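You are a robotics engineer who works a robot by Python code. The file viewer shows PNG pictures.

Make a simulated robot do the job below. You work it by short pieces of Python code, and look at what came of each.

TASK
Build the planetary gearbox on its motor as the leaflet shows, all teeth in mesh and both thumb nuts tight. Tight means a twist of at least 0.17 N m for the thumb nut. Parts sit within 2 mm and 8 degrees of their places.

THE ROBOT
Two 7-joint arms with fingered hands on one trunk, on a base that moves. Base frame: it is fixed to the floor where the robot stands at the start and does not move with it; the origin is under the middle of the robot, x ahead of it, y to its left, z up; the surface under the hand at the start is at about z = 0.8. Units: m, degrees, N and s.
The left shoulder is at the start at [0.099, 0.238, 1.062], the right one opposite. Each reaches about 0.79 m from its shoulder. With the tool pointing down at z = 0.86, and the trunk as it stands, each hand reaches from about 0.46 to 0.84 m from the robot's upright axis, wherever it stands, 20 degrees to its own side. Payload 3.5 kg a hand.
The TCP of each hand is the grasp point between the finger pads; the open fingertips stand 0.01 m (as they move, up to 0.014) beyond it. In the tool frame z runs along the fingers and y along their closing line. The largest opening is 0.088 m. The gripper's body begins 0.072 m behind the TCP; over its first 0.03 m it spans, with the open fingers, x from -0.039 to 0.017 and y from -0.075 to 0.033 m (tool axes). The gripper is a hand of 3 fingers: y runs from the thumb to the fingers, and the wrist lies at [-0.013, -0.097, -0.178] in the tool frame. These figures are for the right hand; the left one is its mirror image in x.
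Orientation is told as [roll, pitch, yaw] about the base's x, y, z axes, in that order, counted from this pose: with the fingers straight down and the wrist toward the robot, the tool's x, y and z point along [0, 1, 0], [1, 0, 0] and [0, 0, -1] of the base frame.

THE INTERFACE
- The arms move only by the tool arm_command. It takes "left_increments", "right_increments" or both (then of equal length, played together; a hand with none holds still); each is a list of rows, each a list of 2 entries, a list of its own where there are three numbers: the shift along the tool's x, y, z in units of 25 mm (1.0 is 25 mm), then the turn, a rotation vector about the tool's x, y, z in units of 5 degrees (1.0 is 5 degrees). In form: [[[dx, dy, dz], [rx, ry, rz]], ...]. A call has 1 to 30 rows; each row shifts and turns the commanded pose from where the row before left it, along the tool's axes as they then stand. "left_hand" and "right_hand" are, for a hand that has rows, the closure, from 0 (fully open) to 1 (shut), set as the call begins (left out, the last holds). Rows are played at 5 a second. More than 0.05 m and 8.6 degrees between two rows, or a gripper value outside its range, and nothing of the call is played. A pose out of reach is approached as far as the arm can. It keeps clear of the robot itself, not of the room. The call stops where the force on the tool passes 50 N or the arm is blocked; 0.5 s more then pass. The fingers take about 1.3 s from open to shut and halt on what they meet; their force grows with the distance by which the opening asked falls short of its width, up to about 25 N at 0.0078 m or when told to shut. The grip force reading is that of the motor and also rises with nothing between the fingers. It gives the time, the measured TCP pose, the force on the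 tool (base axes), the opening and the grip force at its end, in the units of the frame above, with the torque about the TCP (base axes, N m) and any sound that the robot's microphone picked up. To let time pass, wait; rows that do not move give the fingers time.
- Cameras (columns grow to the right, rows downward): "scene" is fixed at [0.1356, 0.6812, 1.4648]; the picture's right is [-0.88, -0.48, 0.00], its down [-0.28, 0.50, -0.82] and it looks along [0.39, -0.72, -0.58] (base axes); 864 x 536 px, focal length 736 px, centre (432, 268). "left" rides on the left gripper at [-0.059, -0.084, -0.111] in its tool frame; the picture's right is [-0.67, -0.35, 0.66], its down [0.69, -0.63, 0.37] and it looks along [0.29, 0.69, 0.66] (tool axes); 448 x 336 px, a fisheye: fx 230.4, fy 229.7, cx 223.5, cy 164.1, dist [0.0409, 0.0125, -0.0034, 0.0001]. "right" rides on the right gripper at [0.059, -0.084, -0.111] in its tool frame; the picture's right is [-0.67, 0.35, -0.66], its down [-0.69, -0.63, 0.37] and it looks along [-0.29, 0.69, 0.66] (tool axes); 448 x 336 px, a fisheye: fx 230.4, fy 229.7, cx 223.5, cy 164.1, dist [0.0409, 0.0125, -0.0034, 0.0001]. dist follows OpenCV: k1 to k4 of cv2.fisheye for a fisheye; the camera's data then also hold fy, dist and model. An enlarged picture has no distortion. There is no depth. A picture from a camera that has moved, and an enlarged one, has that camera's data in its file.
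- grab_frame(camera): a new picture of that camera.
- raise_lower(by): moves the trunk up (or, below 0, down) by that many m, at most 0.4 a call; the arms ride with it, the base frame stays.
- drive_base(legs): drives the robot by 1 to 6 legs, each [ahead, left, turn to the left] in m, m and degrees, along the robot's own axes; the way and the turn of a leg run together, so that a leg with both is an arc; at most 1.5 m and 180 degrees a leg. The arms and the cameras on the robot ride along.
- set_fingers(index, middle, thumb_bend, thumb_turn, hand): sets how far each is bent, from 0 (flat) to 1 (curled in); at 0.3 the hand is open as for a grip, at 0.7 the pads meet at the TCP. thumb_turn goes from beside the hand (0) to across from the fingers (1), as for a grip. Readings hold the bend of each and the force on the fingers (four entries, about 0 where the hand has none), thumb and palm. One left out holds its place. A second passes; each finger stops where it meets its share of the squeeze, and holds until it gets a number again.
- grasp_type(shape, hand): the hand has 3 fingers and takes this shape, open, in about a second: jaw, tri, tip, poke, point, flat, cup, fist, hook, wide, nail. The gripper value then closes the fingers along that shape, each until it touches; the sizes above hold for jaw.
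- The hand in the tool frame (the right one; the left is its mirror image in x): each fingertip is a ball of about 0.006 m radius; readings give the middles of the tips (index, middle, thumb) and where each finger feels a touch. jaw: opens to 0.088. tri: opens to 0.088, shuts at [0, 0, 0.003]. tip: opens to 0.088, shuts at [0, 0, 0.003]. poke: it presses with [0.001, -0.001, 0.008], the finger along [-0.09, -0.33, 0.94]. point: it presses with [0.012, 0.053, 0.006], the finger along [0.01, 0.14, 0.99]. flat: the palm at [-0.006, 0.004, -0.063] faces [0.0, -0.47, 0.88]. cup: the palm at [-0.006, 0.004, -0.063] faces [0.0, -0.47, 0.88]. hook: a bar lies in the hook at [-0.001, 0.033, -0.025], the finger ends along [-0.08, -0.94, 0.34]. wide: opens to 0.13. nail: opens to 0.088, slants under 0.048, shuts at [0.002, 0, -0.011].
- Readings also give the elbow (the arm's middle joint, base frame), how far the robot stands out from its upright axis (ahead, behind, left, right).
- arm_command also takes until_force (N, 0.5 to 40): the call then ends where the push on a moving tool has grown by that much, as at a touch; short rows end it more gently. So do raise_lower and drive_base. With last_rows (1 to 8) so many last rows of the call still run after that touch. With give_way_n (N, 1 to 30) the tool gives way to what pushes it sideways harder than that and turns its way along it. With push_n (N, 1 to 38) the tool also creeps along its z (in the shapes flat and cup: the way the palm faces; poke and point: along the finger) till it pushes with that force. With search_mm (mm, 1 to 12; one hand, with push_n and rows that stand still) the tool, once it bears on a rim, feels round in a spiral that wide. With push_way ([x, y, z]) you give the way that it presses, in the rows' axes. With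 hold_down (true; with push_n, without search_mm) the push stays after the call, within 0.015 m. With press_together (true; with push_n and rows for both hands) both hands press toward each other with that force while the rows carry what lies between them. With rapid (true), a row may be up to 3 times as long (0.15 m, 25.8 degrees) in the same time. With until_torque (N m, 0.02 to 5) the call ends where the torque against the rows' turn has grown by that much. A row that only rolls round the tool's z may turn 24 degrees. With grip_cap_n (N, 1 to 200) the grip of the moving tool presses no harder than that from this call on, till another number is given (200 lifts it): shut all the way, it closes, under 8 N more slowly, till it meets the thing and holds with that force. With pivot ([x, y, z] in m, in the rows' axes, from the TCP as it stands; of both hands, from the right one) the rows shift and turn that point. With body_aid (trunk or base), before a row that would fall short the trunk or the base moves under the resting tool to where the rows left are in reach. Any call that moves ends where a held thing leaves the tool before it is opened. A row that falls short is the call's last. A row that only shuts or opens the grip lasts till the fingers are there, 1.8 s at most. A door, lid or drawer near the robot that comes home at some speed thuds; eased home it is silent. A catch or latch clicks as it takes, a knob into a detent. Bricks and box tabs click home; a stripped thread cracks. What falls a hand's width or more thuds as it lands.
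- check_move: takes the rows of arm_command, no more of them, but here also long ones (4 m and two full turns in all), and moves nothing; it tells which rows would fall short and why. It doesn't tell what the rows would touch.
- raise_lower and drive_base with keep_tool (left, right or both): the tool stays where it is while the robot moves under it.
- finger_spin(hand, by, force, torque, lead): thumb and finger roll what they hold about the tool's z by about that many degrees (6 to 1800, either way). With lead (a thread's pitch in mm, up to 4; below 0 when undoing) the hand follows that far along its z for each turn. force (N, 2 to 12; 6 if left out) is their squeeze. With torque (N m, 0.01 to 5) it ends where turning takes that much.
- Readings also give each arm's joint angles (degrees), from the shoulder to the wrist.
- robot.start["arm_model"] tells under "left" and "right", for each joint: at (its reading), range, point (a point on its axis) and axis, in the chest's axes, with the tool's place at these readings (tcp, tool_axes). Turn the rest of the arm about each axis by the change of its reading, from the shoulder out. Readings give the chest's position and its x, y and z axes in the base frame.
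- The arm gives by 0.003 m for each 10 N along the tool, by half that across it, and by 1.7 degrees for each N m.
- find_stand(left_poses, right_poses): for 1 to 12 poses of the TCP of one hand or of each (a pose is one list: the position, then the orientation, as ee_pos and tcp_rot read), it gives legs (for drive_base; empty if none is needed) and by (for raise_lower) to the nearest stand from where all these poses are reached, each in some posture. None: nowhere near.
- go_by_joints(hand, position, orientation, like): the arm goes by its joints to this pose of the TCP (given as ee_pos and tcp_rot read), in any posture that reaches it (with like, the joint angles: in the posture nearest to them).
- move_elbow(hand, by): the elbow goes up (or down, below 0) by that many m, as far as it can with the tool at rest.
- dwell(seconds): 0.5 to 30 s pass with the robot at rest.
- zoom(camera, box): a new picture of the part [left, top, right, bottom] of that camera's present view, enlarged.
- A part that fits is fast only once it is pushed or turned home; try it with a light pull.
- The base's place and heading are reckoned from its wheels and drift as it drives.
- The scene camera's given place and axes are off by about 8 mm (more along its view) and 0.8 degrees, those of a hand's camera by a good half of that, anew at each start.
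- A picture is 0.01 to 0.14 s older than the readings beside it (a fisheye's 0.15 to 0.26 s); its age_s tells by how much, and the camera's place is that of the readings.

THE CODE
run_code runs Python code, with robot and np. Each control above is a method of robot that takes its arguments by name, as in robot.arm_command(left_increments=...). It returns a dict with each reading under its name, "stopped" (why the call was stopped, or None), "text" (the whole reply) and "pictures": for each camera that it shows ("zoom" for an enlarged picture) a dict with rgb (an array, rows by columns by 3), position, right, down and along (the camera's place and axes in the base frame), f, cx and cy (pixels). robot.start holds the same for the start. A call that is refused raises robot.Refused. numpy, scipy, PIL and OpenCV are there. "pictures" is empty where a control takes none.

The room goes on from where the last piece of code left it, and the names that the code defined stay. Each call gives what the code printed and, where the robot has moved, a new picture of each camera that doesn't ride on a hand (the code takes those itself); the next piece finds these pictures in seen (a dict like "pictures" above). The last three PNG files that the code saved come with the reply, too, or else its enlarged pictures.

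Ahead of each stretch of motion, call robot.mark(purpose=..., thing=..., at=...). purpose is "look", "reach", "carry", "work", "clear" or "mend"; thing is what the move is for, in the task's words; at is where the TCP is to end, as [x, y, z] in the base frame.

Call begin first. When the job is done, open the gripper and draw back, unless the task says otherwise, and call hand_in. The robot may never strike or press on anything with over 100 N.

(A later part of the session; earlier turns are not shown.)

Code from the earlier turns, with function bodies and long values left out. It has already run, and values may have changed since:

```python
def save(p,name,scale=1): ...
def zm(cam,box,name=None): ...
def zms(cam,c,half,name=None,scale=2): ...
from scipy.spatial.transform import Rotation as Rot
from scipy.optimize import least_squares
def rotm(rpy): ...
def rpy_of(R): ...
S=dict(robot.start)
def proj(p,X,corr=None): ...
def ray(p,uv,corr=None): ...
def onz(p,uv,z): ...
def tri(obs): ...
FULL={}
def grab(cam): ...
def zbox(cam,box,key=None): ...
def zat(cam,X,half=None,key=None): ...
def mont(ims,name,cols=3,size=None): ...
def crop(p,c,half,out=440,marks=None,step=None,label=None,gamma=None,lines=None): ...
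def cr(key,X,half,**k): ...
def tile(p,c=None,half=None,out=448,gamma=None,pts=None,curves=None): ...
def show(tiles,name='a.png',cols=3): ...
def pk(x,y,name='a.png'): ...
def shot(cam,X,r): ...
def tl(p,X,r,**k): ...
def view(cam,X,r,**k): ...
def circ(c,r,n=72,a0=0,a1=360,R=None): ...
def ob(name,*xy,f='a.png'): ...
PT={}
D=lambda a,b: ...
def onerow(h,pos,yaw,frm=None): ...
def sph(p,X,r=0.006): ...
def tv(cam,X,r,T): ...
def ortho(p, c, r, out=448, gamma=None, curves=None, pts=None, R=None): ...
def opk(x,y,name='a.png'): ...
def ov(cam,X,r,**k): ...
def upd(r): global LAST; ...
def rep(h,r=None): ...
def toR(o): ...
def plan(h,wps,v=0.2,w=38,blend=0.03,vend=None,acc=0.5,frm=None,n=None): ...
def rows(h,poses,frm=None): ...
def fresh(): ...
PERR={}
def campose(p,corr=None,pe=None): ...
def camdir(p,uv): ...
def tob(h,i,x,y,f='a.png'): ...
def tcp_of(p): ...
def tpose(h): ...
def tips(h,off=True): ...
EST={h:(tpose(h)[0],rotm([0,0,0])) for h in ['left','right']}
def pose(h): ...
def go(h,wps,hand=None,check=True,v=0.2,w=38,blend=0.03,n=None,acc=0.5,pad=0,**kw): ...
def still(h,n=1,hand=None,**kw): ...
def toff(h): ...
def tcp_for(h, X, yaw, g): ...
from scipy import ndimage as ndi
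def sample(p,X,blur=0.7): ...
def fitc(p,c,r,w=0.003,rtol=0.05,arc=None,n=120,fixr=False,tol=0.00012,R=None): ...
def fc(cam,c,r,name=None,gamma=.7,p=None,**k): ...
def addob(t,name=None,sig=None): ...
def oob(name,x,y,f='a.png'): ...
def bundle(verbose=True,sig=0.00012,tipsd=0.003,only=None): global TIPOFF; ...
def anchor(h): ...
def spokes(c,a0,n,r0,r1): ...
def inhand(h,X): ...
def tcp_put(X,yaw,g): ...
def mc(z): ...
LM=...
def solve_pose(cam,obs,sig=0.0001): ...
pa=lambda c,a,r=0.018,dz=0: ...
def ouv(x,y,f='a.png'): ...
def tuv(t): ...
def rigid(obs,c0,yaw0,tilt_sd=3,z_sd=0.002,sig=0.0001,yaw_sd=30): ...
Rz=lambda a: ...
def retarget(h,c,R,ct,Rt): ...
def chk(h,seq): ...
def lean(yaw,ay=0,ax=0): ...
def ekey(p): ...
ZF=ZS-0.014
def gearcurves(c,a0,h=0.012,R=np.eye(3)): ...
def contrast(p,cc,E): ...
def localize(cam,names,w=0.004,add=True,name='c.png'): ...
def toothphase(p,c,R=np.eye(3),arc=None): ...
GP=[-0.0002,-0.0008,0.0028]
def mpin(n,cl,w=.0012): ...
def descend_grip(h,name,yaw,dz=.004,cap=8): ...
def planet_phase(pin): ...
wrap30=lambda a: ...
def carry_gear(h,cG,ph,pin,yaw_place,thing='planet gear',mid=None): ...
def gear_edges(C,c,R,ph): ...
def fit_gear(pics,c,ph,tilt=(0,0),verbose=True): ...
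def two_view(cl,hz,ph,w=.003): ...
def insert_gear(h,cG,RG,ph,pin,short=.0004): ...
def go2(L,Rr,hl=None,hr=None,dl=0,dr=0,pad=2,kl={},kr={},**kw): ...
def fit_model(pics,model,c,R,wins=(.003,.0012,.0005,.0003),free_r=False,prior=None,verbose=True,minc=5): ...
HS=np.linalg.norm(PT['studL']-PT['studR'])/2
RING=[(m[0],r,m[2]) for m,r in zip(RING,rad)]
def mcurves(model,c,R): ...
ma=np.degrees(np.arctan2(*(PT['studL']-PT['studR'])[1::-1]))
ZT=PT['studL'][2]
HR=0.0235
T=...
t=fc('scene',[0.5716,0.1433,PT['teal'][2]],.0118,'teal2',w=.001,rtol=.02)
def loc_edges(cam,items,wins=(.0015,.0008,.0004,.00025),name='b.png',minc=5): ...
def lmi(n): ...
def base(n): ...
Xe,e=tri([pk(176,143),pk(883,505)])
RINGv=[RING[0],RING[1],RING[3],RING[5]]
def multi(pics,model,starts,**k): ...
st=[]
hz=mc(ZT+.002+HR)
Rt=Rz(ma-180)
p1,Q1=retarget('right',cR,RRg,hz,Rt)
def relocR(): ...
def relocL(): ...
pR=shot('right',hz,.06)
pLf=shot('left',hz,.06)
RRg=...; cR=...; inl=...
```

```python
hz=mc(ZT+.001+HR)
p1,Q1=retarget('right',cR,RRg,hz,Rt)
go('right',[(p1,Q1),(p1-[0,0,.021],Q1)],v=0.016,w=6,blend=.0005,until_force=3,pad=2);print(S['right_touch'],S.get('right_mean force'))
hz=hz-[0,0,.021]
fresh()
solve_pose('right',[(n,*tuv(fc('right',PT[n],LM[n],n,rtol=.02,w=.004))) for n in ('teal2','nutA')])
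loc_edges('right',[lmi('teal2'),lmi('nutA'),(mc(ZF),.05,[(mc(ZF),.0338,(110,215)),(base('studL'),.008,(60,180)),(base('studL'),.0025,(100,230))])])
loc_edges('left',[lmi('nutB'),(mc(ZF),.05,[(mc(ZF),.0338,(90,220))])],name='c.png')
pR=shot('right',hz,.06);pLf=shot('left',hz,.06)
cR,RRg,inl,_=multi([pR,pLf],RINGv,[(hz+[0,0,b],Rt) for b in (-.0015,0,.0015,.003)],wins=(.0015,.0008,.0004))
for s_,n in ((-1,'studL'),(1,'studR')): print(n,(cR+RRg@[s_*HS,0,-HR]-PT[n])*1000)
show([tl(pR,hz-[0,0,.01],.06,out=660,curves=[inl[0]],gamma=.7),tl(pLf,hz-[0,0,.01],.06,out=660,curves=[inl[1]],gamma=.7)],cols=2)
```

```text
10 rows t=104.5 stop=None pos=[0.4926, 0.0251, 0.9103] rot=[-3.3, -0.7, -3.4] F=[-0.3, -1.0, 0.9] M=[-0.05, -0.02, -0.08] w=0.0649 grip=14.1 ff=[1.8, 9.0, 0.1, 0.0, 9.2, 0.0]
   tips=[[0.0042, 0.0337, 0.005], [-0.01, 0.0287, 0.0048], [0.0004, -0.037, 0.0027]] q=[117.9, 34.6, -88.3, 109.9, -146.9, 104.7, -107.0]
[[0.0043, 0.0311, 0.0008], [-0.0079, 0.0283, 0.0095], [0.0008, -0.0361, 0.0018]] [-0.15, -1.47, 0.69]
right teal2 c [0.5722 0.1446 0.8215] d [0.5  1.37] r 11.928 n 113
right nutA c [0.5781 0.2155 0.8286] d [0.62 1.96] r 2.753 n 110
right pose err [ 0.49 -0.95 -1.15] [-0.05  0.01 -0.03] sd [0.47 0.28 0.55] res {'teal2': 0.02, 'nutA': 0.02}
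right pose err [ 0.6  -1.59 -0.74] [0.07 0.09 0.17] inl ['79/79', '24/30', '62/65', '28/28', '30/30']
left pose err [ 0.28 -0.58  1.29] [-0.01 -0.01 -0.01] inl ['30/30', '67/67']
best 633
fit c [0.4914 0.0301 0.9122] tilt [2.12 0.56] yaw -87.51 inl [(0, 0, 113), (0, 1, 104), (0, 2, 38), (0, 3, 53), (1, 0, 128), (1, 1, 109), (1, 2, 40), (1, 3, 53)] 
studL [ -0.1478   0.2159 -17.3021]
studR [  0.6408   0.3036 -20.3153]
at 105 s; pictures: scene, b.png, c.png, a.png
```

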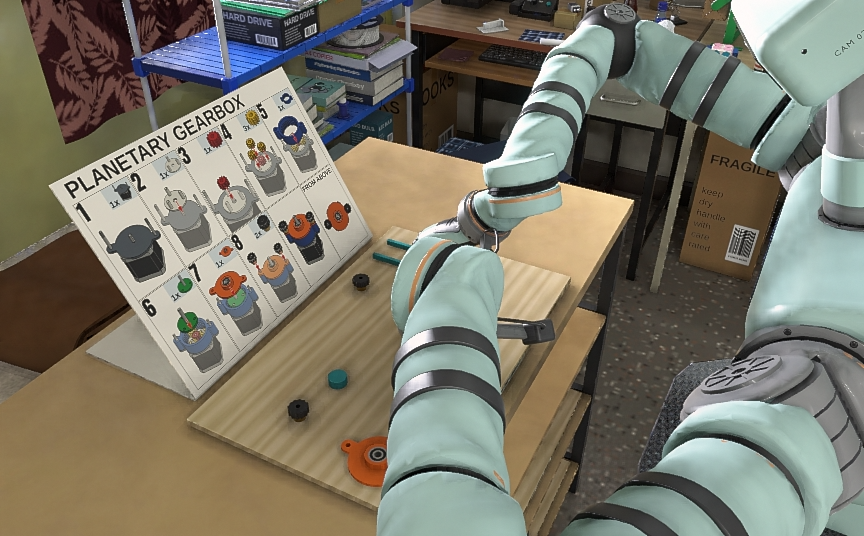

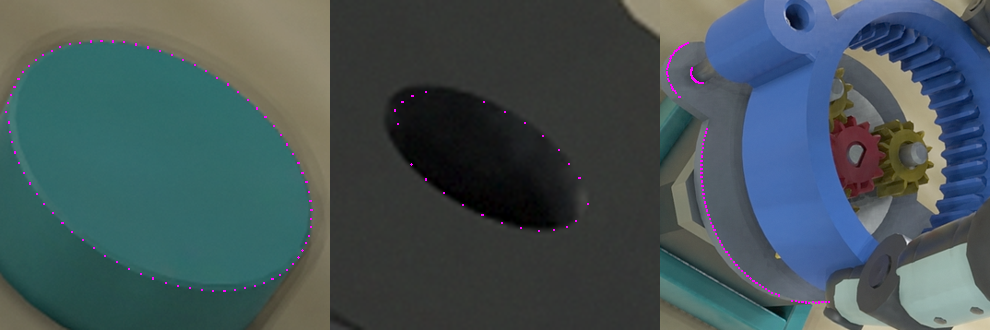

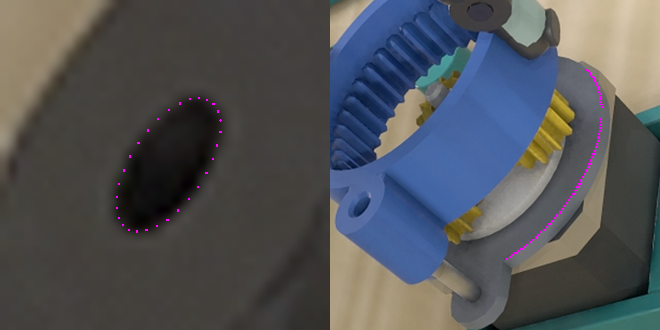

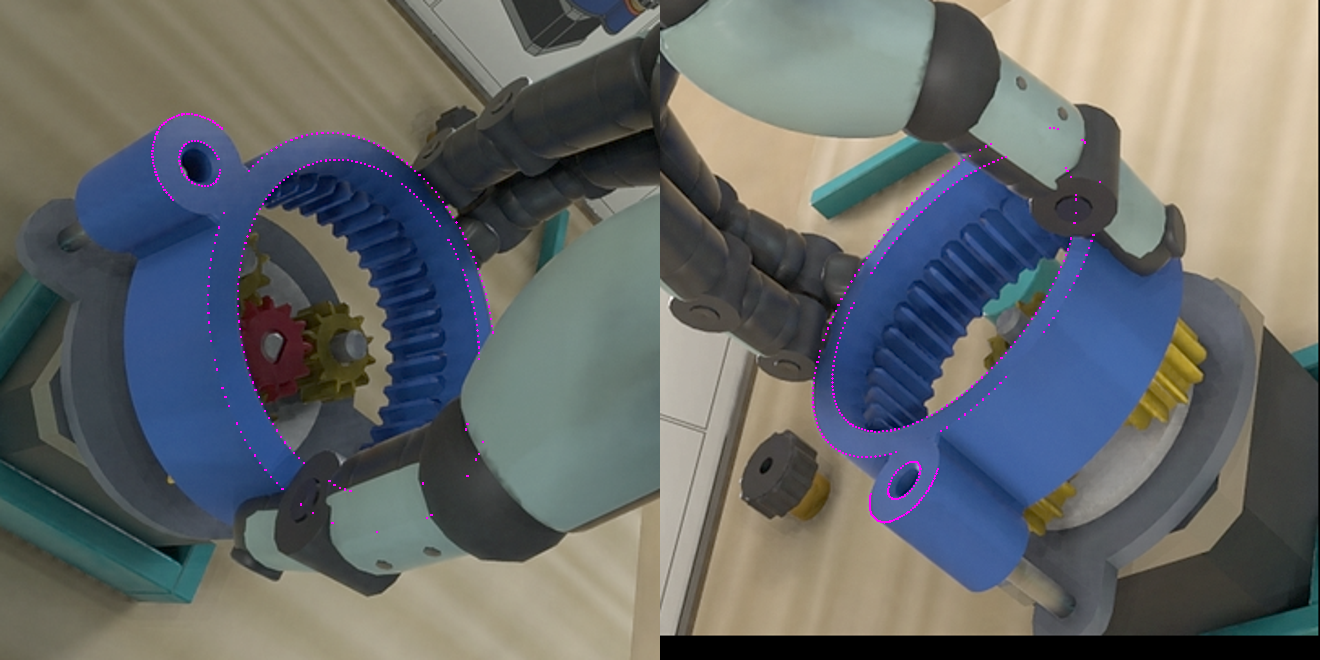

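```python
anchor('right')
hz=mc(cR[2]-.001)+[0,-.0008,0]
p1,Q1=retarget('right',cR,RRg,hz,Rt);dz=hz[2]-(ZF+HR)+.0005
go('right',[(p1,Q1),(p1-[0,0,dz],Q1)],v=0.012,w=6,blend=.0005,until_force=4,pad=2);print(S['right_touch'],S.get('right_mean force'))
hz=mc(ZF+HR)
fresh()
solve_pose('right',[(n,*tuv(fc('right',PT[n],LM[n],n,rtol=.02,w=.004))) for n in ('teal2','nutA')])
loc_edges('left',[lmi('nutB'),lmi('studL')],name='c.png')
pR=shot('right',hz,.06);pLf=shot('left',hz,.06)
cR,RRg,inl,_=multi([pR,pLf],RINGv,[(hz+[0,0,b],Rt) for b in (0,.0015,.003,.006,.012)],wins=(.0015,.0008,.0004));print((cR-hz)*1000)
show([tl(pR,hz-[0,0,.01],.06,out=660,curves=[inl[0]],gamma=.7),tl(pLf,hz-[0,0,.01],.06,out=660,curves=[inl[1]],gamma=.7)],cols=2)
```

```text
12 rows t=106.9 stop=stopped in row 9 (right hand): the force on the tool changed by as much as was asked; the commanded pose now lies on the row's line, as far along as the tool got pos=[0.4925, 0.0225, 0.8944] rot=[-5.3, -1.1, -3.5] F=[0.1, -4.5, -0.9] M=[-0.04, -0.04, 0.07] w=0.0622 grip=14.0 ff=[1.2, 8.5, 0.0, 0.0, 8.7, 0.1]
   tips=[[0.0034, 0.0314, 0.0047], [-0.0103, 0.0261, 0.0041], [-0.0015, -0.0347, 0.0034]] q=[119.1, 32.7, -92.6, 109.4, -146.2, 102.6, -104.2]
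EST from reading
[[0.0048, 0.031, 0.0061], [-0.007, 0.0256, 0.0083], [-0.0014, -0.0348, 0.0033]] [-0.15, -1.47, 0.69]
right teal2 c [0.5726 0.1446 0.8215] d [0.96 1.31] r 11.948 n 114
right nutA c [0.5784 0.2156 0.8286] d [0.96 2.07] r 2.761 n 113
right pose err [ 0.39 -0.78 -1.52] [-0.02  0.01 -0.07] sd [0.49 0.26 0.53] res {'teal2': 0.03, 'nutA': 0.03}
left pose err [-0.05 -0.91  0.12] [-0.   -0.01  0.01] inl ['6/6', '15/15']
best 474
fit c [0.4907 0.0316 0.8962] tilt [ 0.37 -1.49] yaw -89.62 inl [(0, 0, 119), (0, 1, 82), (0, 2, 38), (0, 3, 51), (1, 0, 122), (1, 1, 75), (1, 2, 34), (1, 3, 18)] 
[-0.2681  0.9121  3.1064]
at 107 s; pictures: scene, c.png, a.png
```

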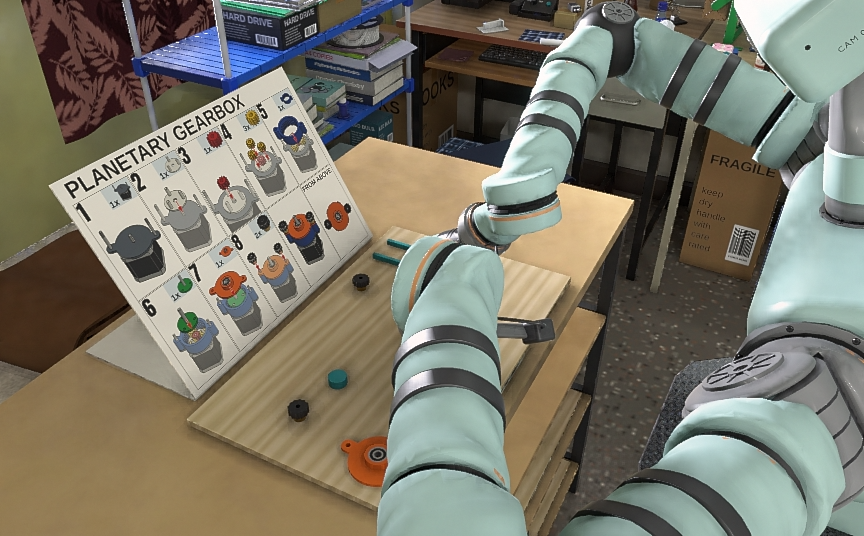

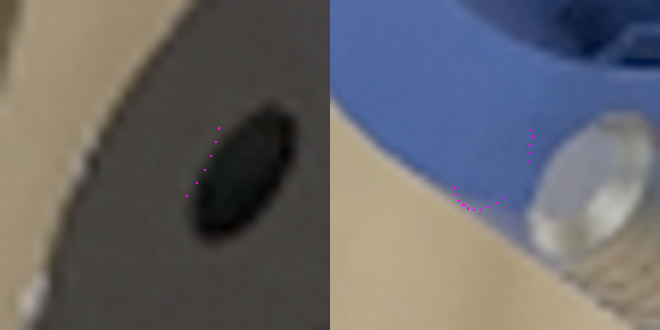

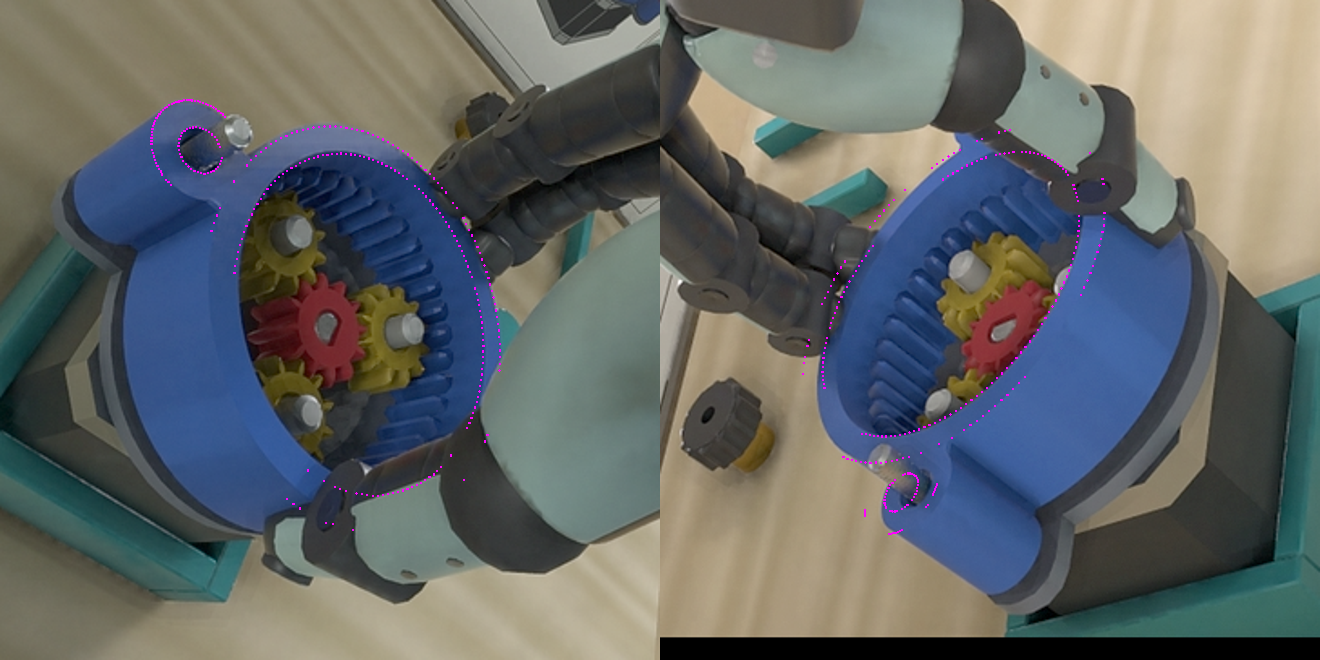

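```python
robot.mark(purpose='clear',thing='ring gear',at=[0.492,0.02,0.95])
still('right',1,hand=0.05)
fresh()
solve_pose('right',[(n,*tuv(fc('right',PT[n],LM[n],n,rtol=.02,w=.004))) for n in ('teal2','nutA')]+[('studL',*tuv(fc('right',PT['studL'],.00145,'studL',rtol=0,fixr=True,w=.002)))])
pR=shot('right',hz,.06);pLf=shot('left',hz,.06)
cR,RRg,inl,_=multi([pR],RINGv,[(hz+[0,0,b],Rt) for b in (0,.0015,.003)],wins=(.0015,.0008,.0004));print((cR-hz)*1000)
show([tl(pR,hz-[0,0,.01],.06,out=660,curves=[inl[0]],gamma=.7),tl(pLf,hz-[0,0,.01],.06,out=660,gamma=.7)],cols=2)
```

```text
t=112.4 stop=None pos=[0.4929, 0.0234, 0.8949] rot=[-5.2, -1.3, -3.4] F=[0.5, -0.1, 0.1] M=[0.05, 0.02, 0.03] w=0.0787 grip=0.0 ff=[0.0, 0.0, 0.0, 0.0, 0.0, 0.0]
   tips=[[0.0054, 0.0489, 0.0027], [-0.0099, 0.0479, 0.0029], [0.0001, -0.0483, 0.002]] q=[119.0, 32.9, -92.5, 109.5, -146.2, 102.5, -104.3]
right teal2 c [0.5707 0.1433 0.8215] d [-0.94  0.06] r 11.813 n 114
right nutA c [0.5766 0.2135 0.8286] d [-0.83 -0.01] r 2.729 n 112
right studL c [0.4886 0.0726 0.9075] d [-0.91  0.99] r 1.45 n 108
right pose err [ 0.34 -0.69  0.73] [ 0.04 -0.    0.1 ] sd [0.43 0.13 0.49] res {'teal2': 0.21, 'nutA': 0.09, 'studL': 0.07}
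best 357
fit c [0.4911 0.031  0.8923] tilt [-0.05 -0.17] yaw -87.7 inl [(0, 0, 151), (0, 1, 122), (0, 2, 40), (0, 3, 48)] 
[ 0.1547  0.2865 -0.8201]
at 112 s; pictures: scene, a.png
```

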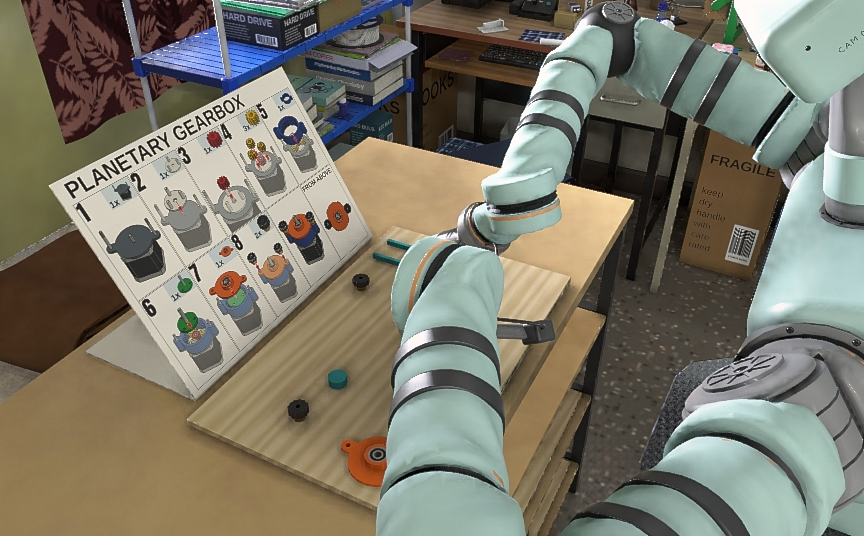

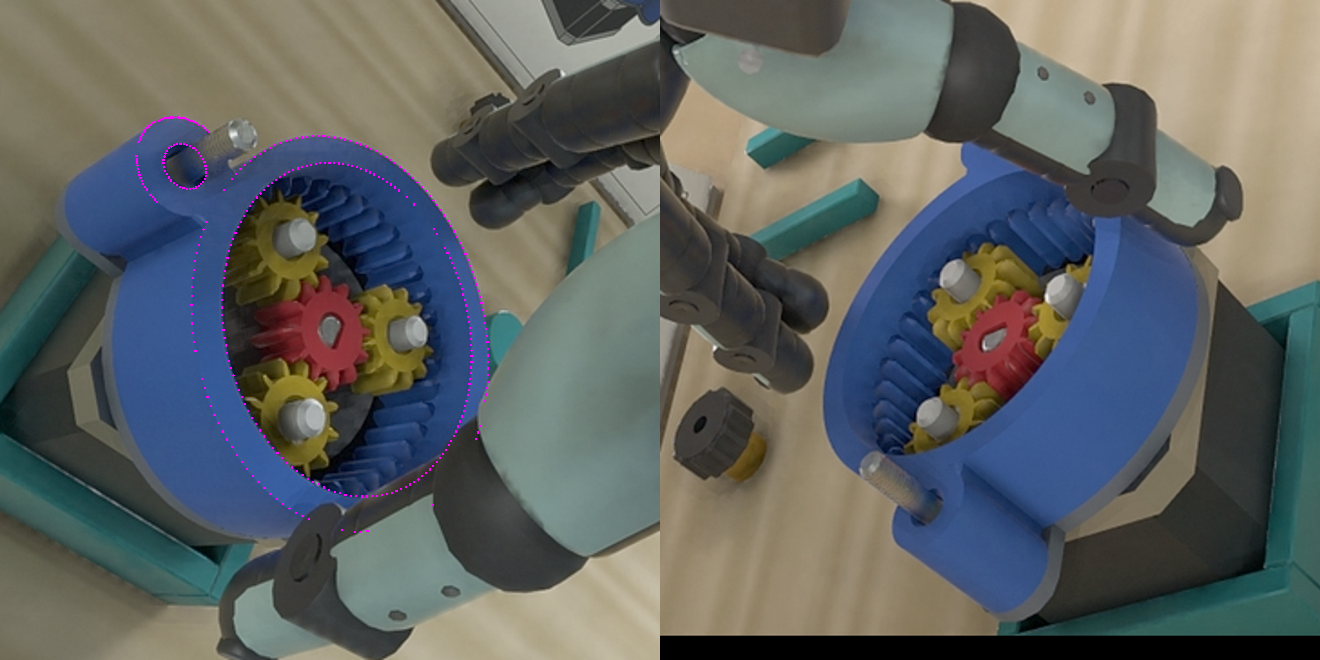

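```python
PT['ringM']=cR.copy();RRM=RRg.copy();anchor('right');EST['right']=(EST['right'][0],tpose('right')[1])
TQ=[fc('right',PT[n],.00198,n,rtol=0,fixr=True,w=.0015) for n in ('qA','qB','qC')]
TG=[fc('right',PT[n],.00707,n,rtol=0,fixr=True,w=.001) for n in ('gA','gB','gC','sunM')]
show(TQ+TG,'c.png',cols=4)
p0,Q0=EST['right'];WR=np.array([0.50,-0.14,1.0])
EST['left']=(tpose('left')[0],EST['left'][1]);print(EST['left'][0],S['left_ee_pos'],PT['gtop'],PT['gh1'],PT['gh2'])
YW=-48;tg=tcp_for('left',PT['gtop']-[0,0,.012],YW,GP)
robot.mark(purpose='reach',thing='output disc',at=[float(x) for x in tg])
go2([(tg+[0,0,.06],YW),(tg+[0,0,.022],YW)],[(p0+[0,0,.06],rotm([-2,0,0])),(WR,45)],hl=0.7,hr=0.3,dl=4,kl=dict(v=.12,blend=.04),kr=dict(blend=.04))
fresh()
show([tile(FULL['left'],half=224),tile(FULL['right'],half=224),view('right',mc(.89),.055),view('left',PT['gtop']-[0,0,.02],.04),view('scene',PT['gtop']-[0,0,.02],.04),view('right',PT['gtop']-[0,0,.02],.04)])
```

```text
right qA c [0.4985 0.0473 0.8894] d [-0.49  0.39] r 1.98 n 85
right qB c [0.4726 0.0302 0.8894] d [-0.32  0.26] r 1.98 n 80
right qC c [0.5002 0.0164 0.8894] d [-0.3   0.51] r 1.98 n 81
right gA c [0.4985 0.0473 0.8844] d [-0.42  0.4 ] r 7.07 n 70
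right gB c [0.4729 0.0302 0.8844] d [0.05 0.23] r 7.07 n 67
right gC c [0.5001 0.0166 0.8844] d [-0.46  0.73] r 7.07 n 67
right sunM c [0.4905 0.0311 0.8844] d [-0.33  0.33] r 7.07 n 66
[0.4036 0.2019 0.9494] [0.4022, 0.2006, 0.951] [0.4103 0.1419 0.8533] [0.4194 0.1577 0.8157] [0.3919 0.1435 0.8157]
12 rows
t=115.8 stop=None pos=[0.4125, 0.1406, 0.8698] rot=[0.1, -0.1, -48.2] F=[0.3, -0.3, 0.7] M=[-0.01, 0.01, -0.01] w=0.0273 grip=0.1 ff=[0.1, 0.0, 0.1, 0.0, 0.0, 0.0]
   tips=[[0.0002, 0.0193, 0.0027], [0.0069, -0.0029, -0.0387], [-0.001, -0.0188, 0.002]] q=[62.6, 76.9, -46.4, 141.0, 86.2, -71.7, 53.8]
t=115.8 stop=None pos=[0.4984, -0.1361, 1.0] rot=[-0.1, 0.1, 44.9] F=[0.1, 0.9, -0.1] M=[0.0, 0.0, -0.05] w=0.0625 grip=0.0 ff=[0.0, 0.1, 0.0, 0.0, 0.0, 0.0]
   tips=[[0.005, 0.0367, 0.0036], [-0.0094, 0.0368, 0.002], [0.0003, -0.0364, 0.0026]] q=[126.4, 80.6, -96.8, 120.0, -94.4, 55.0, -172.4]
at 116 s; pictures: scene, c.png, a.png
```

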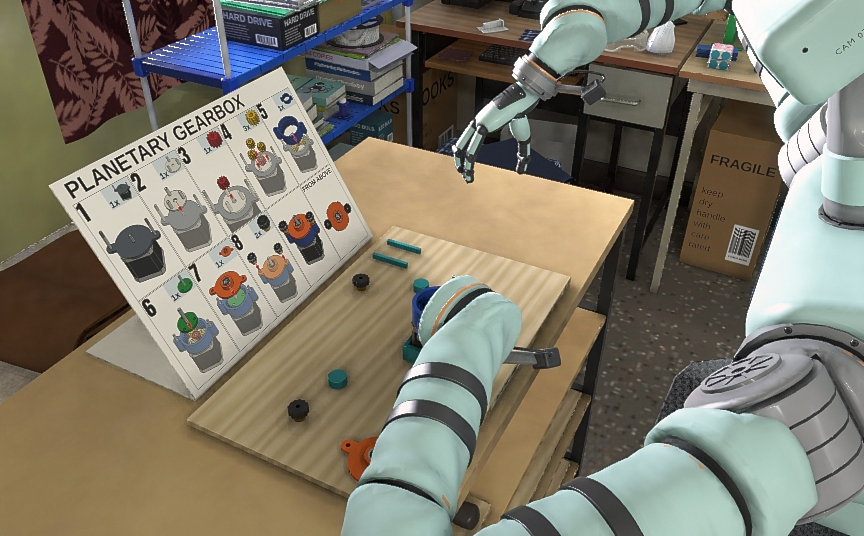

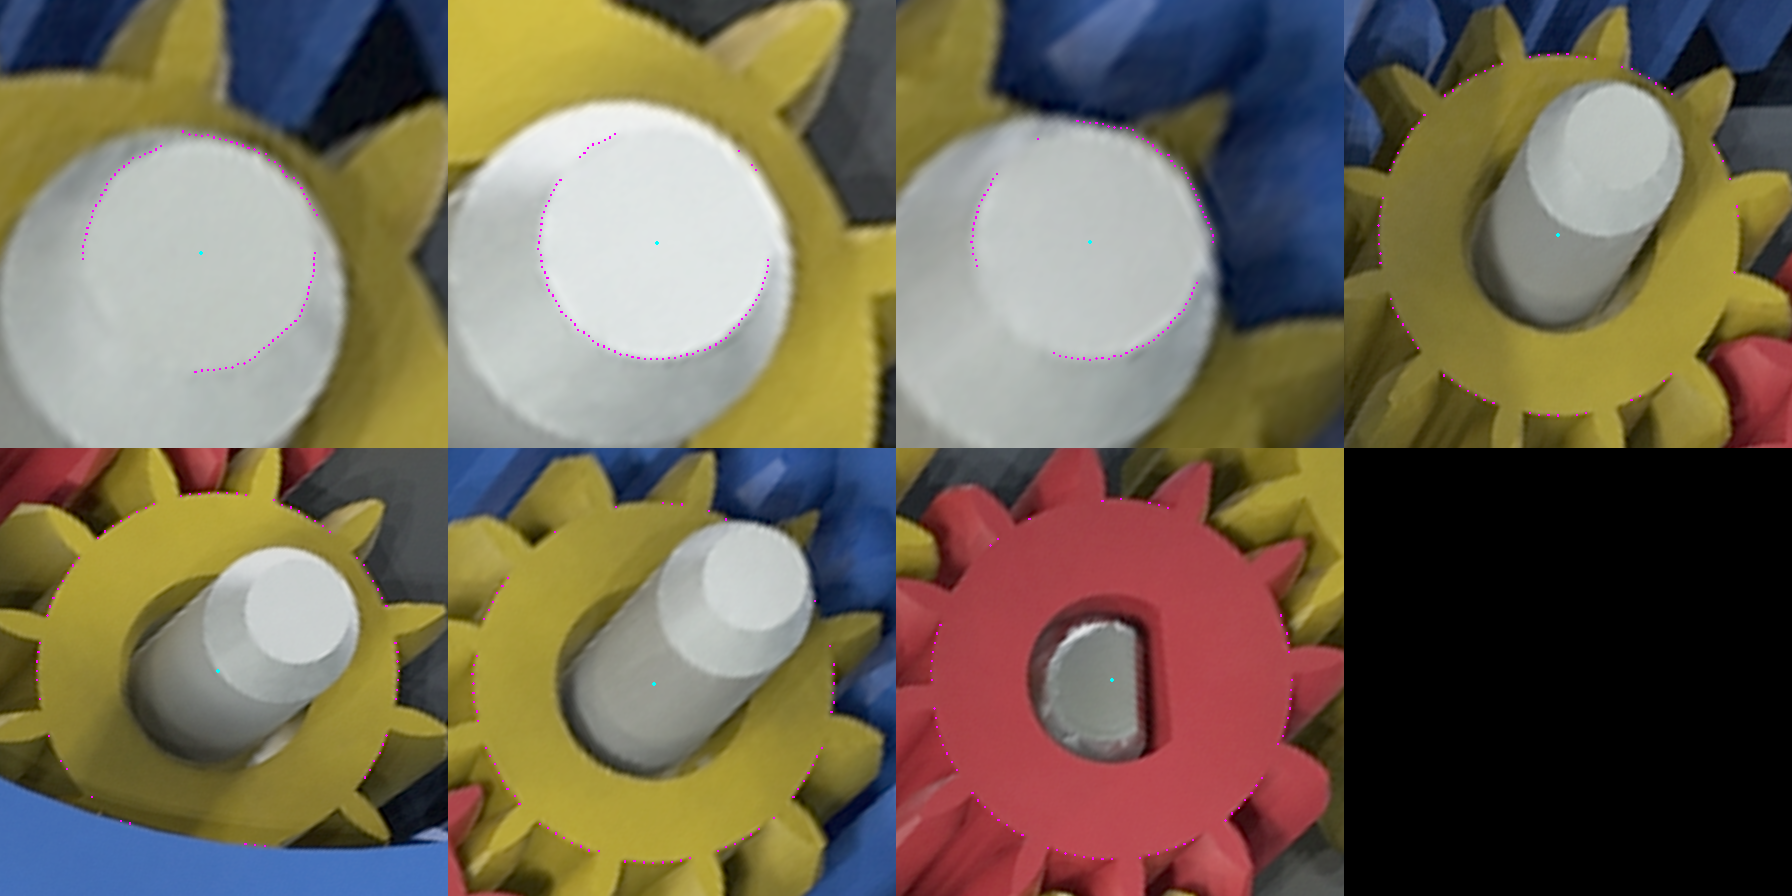

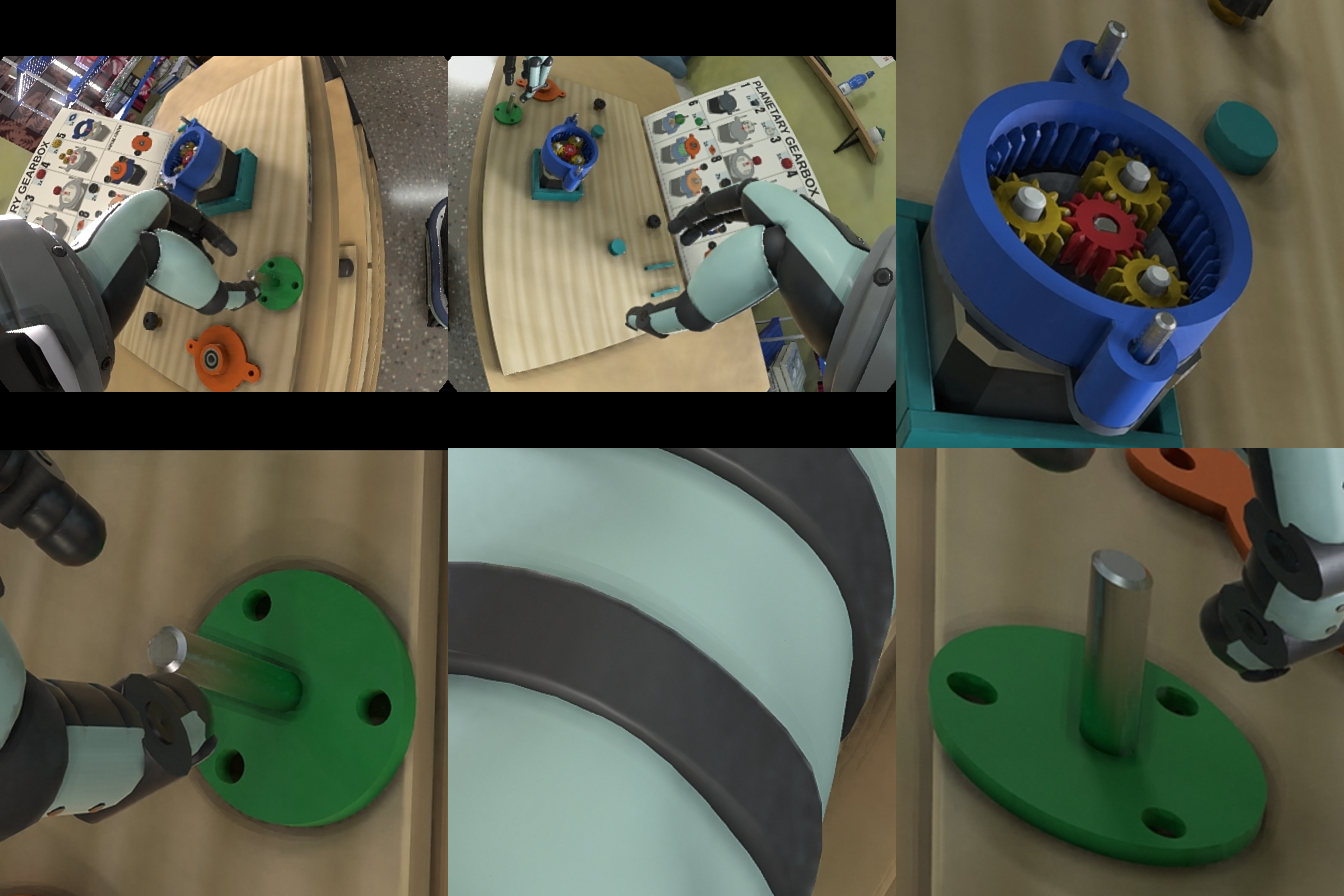

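```python
for t in TQ+TG: PT[t['name']]=t['cc']
LM['gtop']=.003
localize('left',['nutA','lidF','lidN','gtop','gh1','gh2'],name='b.png',add=False)
localize('right',['nutA','nutB','teal','teal2','gtop','sunM','gh1','gh2'],name='c.png',add=False)
HG=PT['gtop'][2]-PT['gh1'][2]
GREEN=[([0,0,0],.0229,None)]+[(pa([0,0,0],a,.018),.0033,None) for a in (0,120,240)]+[([0,0,HG],.003,None)]
c0=np.r_[PT['gtop'][:2],PT['gh1'][2]]
pL=shot('left',c0+[0,0,.012],.04);pR=shot('right',c0+[0,0,.012],.04)
cg,Rg,inl,rad=fit_model([pL,pR],GREEN,c0,Rz(57.5),wins=(.0015,.0008,.0004,.00025),free_r=True,prior=(.002,.002,.001,.003,.003,.1))
GREEN=[(m[0],r,m[2]) for m,r in zip(GREEN,rad)]
show([tl(pL,c0+[0,0,.012],.036,out=660,curves=[inl[0]],gamma=.7),tl(pR,c0+[0,0,.012],.036,out=660,curves=[inl[1]],gamma=.7)],cols=2)
print(tpose('left')[0],EST['left'][0],HG)
```

```text
left pose err [ 1.43  0.37 -0.47] [ 0.08 -0.07 -0.09] sd [0.16 0.14 0.27] res {'nutA': 0.01, 'lidF': 0.07, 'lidN': 0.11, 'gtop': 0.33, 'gh1': 0.41, 'gh2': 0.1}
left pose err [ 1.43  0.37 -0.47] [ 0.08 -0.08 -0.08] sd [0.16 0.14 0.27] res {'nutA': 0.01, 'lidF': 0.07, 'lidN': 0.11, 'gtop': 0.33, 'gh1': 0.41, 'gh2': 0.1}
right pose err [ 1.04 -2.97  0.4 ] [ 0.04  0.27 -0.04] sd [0.3  0.21 0.32] res {'nutA': 0.32, 'nutB': 0.06, 'teal': 0.15, 'teal2': 0.18, 'gtop': 0.92, 'sunM': 0.38, 'gh1': 0.66, 'gh2': 0.48}
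right pose err [ 0.99 -2.76  1.08] [-0.03  0.36 -0.09] sd [0.31 0.22 0.31] res {'nutA': 0.33, 'nutB': 0.08, 'teal': 0.17, 'teal2': 0.13, 'sunM': 0.71, 'gh1': 0.32, 'gh2': 0.14}
fit c [0.4098 0.1424 0.8155] tilt [0.28 0.42] yaw 56.95 inl [(0, 0, 142), (0, 1, 40), (0, 2, 40), (0, 3, 40), (0, 4, 33), (1, 0, 148), (1, 1, 40), (1, 2, 40), (1, 3, 40), (1, 4, 30)] [23.33  3.18  3.19  3.19  3.3 ]
[0.4138 0.1407 0.8694] [0.4123 0.1424 0.8687] 0.03765508072120338
at 116 s; pictures: b.png, c.png, a.png
```

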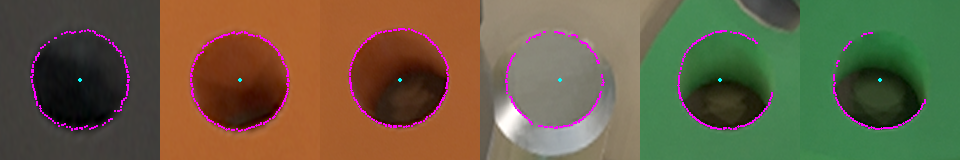

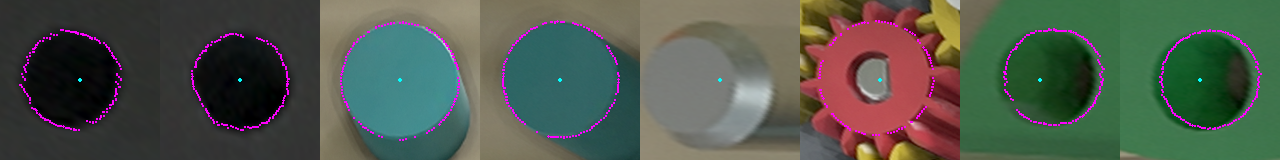

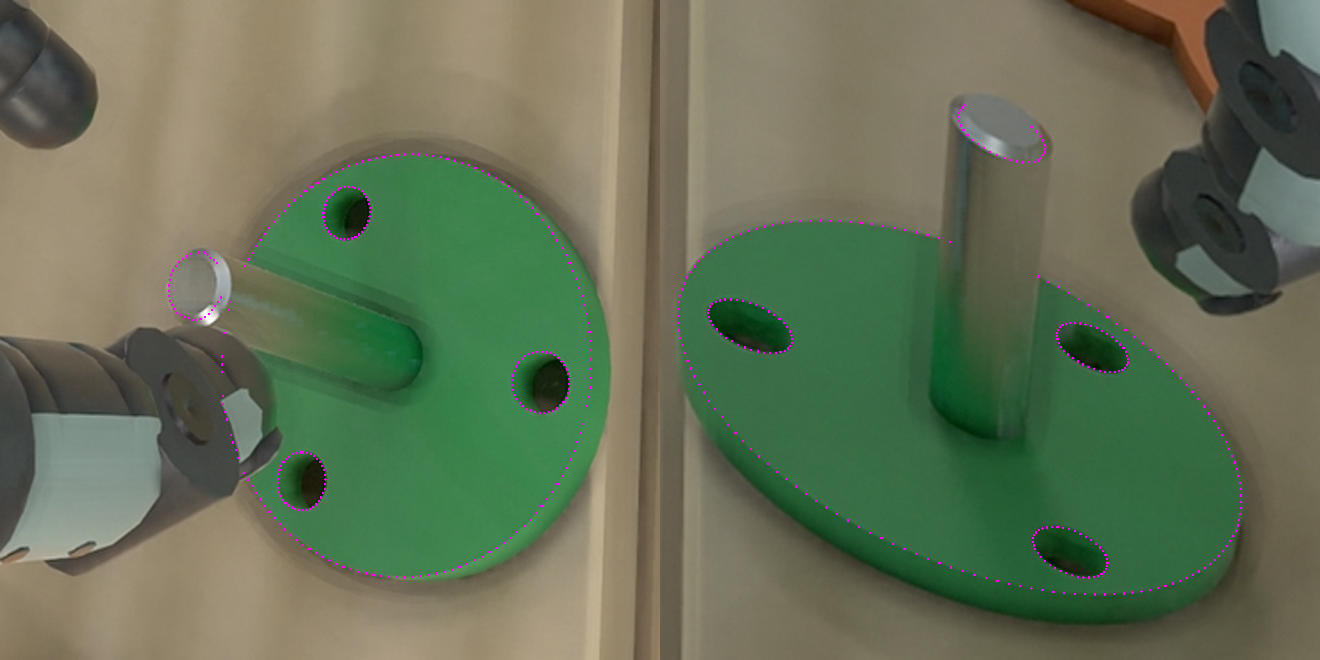

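```python
GREEN[4]=(GREEN[4][0],.003,None)
anchor('left');GP=[-0.0004,-0.0012,0.003]
X=np.array([0.4099,0.1421,PT['gtop'][2]-.013]);tg=tcp_for('left',X,YW,GP)
go('left',[(tg+[0,0,.014],YW),(tg,YW)],v=.05,blend=.005,hand=0.76,pad=1)
still('left',1,hand=1.0,grip_cap_n=8);print(S.get('left_touch'))
upd(robot.dwell(seconds=0.5));rep('left');print(S.get('left_touch'))
fresh();localize('left',['nutA','lidF','lidN'],name='b.png',add=False);anchor('left')
pL=shot('left',c0+[0,0,.012],.04);pR=shot('right',c0+[0,0,.012],.04)
cg,Rg,inl,_=multi([pL],GREEN,[(c0+[a,b,0],Rz(57+d)) for a in(-.0015,0,.0015) for b in (-.0015,0,.0015) for d in (-5,0,5)],wins=(.0015,.0008,.0004))
show([tl(pL,c0+[0,0,.012],.036,out=660,curves=[inl[0]],gamma=.7),tl(pR,c0+[0,0,.012],.036,out=660,curves=mcurves(GREEN,cg,Rg),gamma=.7)],cols=2)
```

```text
4 rows t=117.0 stop=None pos=[0.4092, 0.1428, 0.8463] rot=[0.1, -0.1, -48.2] F=[-0.5, -0.8, 0.2] M=[0.01, 0.01, -0.01] w=0.0217 grip=0.0 ff=[0.1, 0.0, 0.1, 0.0, 0.0, 0.1]
   tips=[[0.0001, 0.0166, 0.0029], [0.0069, -0.0029, -0.0387], [0.0001, -0.016, 0.0021]] q=[58.7, 75.8, -47.6, 140.8, 80.8, -70.0, 53.0]
t=118.3 stop=None pos=[0.4093, 0.1428, 0.8462] rot=[0.1, -0.1, -48.2] F=[0.1, -1.4, -1.6] M=[0.02, 0.0, 0.01] w=0.0078 grip=8.3 ff=[5.3, 0.0, 0.0, 0.0, 5.3, 0.0]
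   tips=[[-0.0017, 0.008, 0.0034], [0.007, -0.0028, -0.0418], [-0.0006, -0.0081, 0.0018]] q=[58.7, 75.8, -47.6, 140.8, 80.9, -70.0, 53.0]
[[-0.0006, 0.0042, 0.0033], None, [-0.0004, -0.0035, 0.0022]]
t=118.8 stop=None pos=[0.4092, 0.1428, 0.8463] rot=[0.1, -0.1, -48.2] F=[-0.1, -0.6, 0.9] M=[0.02, 0.0, 0.02] w=0.0076 grip=7.8 ff=[6.0, 0.1, 0.0, 0.1, 6.2, 0.1]
   tips=[[-0.0006, 0.0071, 0.0033], [0.0065, -0.0035, -0.0466], [-0.0006, -0.0081, 0.0018]] q=[58.7, 75.8, -47.6, 140.8, 80.8, -70.0, 53.0]
[[-0.0007, 0.0039, 0.0028], None, [0.0001, -0.0039, 0.0023]]
left pose err [ 0.73 -0.73  0.85] [ 0.01  0.01 -0.03] sd [0.3  0.22 0.48] res {'nutA': 0.03, 'lidF': 0.06, 'lidN': 0.03}
left pose err [ 0.73 -0.73  0.85] [ 0.01  0.01 -0.03] sd [0.3  0.22 0.48] res {'nutA': 0.03, 'lidF': 0.06, 'lidN': 0.03}
best 264
fit c [0.4097 0.1419 0.8155] tilt [1.38 1.28] yaw 53.79 inl [(0, 0, 131), (0, 1, 40), (0, 2, 40), (0, 3, 40), (0, 4, 31)]
at 119 s; pictures: scene, b.png, a.png
```

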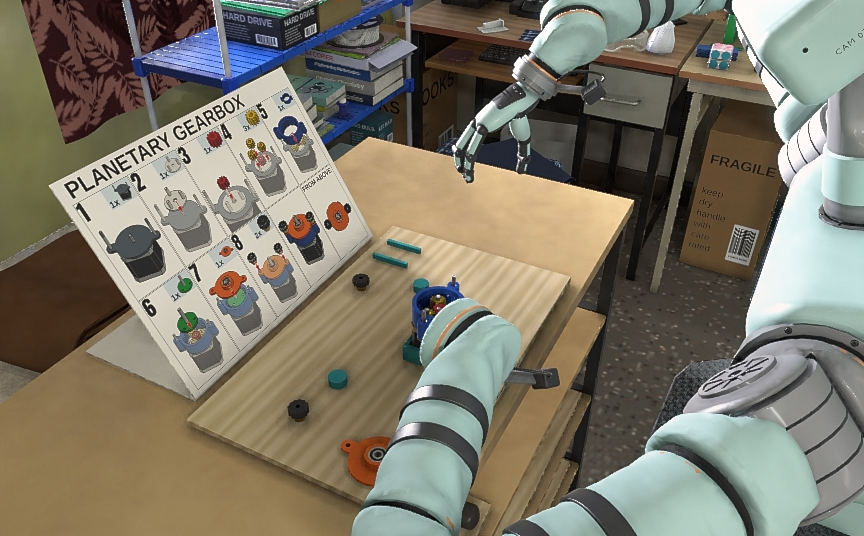

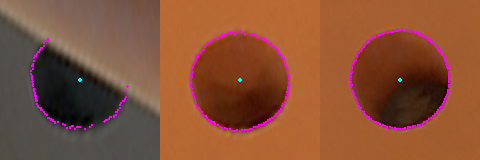

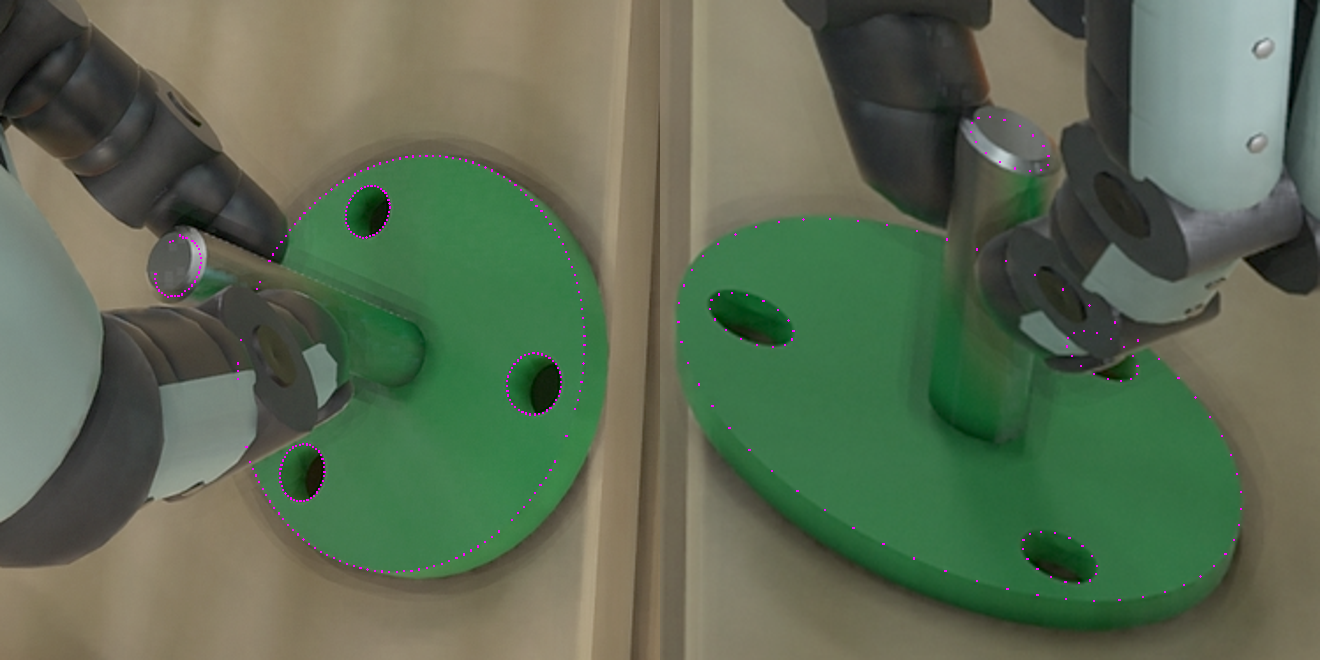

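```python
def pins(): 
    Q=np.array([PT[n] for n in('qA','qB','qC')]);c=Q.mean(0);a=np.mean([(np.degrees(np.arctan2(*(q-c)[1::-1]))-120*i+180)%360-180 for i,q in enumerate(Q)]);return c,a
pc,pang=pins();print(pc,pang)
hz=np.r_[pc[:2],0.902];p0,Q0=EST['left']
p1,Q1=retarget('left',cg,Rz(53.8),hz,Rz(pang))
robot.mark(purpose='carry',thing='output disc',at=[float(x) for x in p1-[0,0,.012]])
go('left',[(np.r_[p0[:2],p1[2]+.028],YW+3),(p1+[0,0,.03],Q1),(p1,Q1)],v=0.13,blend=.03,pad=3,acc=.3);print(S.get('left_touch'))
fresh()
RM=PT['ringM']
def ringitems(): return (RM,.05,[(RM,.02867,None),(RM,.03381,None),(RM+RRM@[HS,0,0],.008,(180,360)),(RM+RRM@[-HS,0,0],.008,(0,180))])
localize('left',['nutB','teal','teal2','studL','studR','nutA'],name='b.png',add=False)
localize('right',['nutB','teal','teal2','studL','studR'],name='c.png',add=False,w=.003)
pL=shot('left',hz,.055);pR=shot('right',hz,.055)
cg,Rg,inl,_=multi([pL],GREEN,[(hz+[a,b,0],Rz(pang+d)) for a in(-.003,0,.003) for b in (-.003,0,.003) for d in (-6,0,6)],wins=(.002,.001,.0004))
show([tl(pL,hz,.05,out=660,curves=[inl[0]]+mcurves(RING,RM,RRM),gamma=.7),tl(pR,hz,.05,out=660,curves=mcurves(GREEN,cg,Rg)+mcurves(RING,RM,RRM),gamma=.7)],cols=2)
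```

```text
[0.4904 0.0313 0.8894] 63.35162456962055
16 rows t=122.2 stop=None pos=[0.4911, 0.0312, 0.9339] rot=[0.0, 0.0, -38.5] F=[-0.4, 0.4, -0.4] M=[-0.01, 0.02, 0.0] w=0.0064 grip=8.2 ff=[6.6, 0.0, 0.1, 0.1, 6.6, 0.0]
   tips=[[-0.0008, 0.008, 0.003], [0.0072, -0.0017, -0.0485], [-0.0011, -0.008, 0.0019]] q=[89.5, 53.3, -57.6, 120.6, 91.8, -88.8, 75.3]
[[-0.0004, 0.004, 0.0022], None, [-0.0012, -0.0027, 0.002]]
left pose err [-0.51  0.62  1.19] [0.06 0.06 0.1 ] sd [0.14 0.13 0.19] res {'nutB': 0.05, 'teal': 0.03, 'teal2': 0.14, 'studL': 0.19, 'studR': 0.13}
left pose err [-0.52  0.63  1.24] [0.02 0.06 0.12] sd [0.15 0.14 0.21] res {'nutB': 0.11, 'teal': 0.16, 'teal2': 0.17, 'studL': 0.18, 'studR': 0.15}
right pose err [ 0.83 -0.72 -0.53] [ 0.02 -0.07  0.09] sd [0.21 0.4  0.38] res {'nutB': 0.04, 'teal': 0.02, 'studR': 0.03}
right pose err [ 0.84 -0.72 -0.53] [ 0.02 -0.07  0.09] sd [0.21 0.4  0.38] res {'nutB': 0.04, 'teal': 0.02, 'studR': 0.03}
best 281
fit c [0.4895 0.0304 0.9024] tilt [1.54 3.25] yaw 63.33 inl [(0, 0, 141), (0, 1, 40), (0, 2, 40), (0, 3, 40), (0, 4, 37)]
at 122 s; pictures: scene, b.png, c.png, a.png
```

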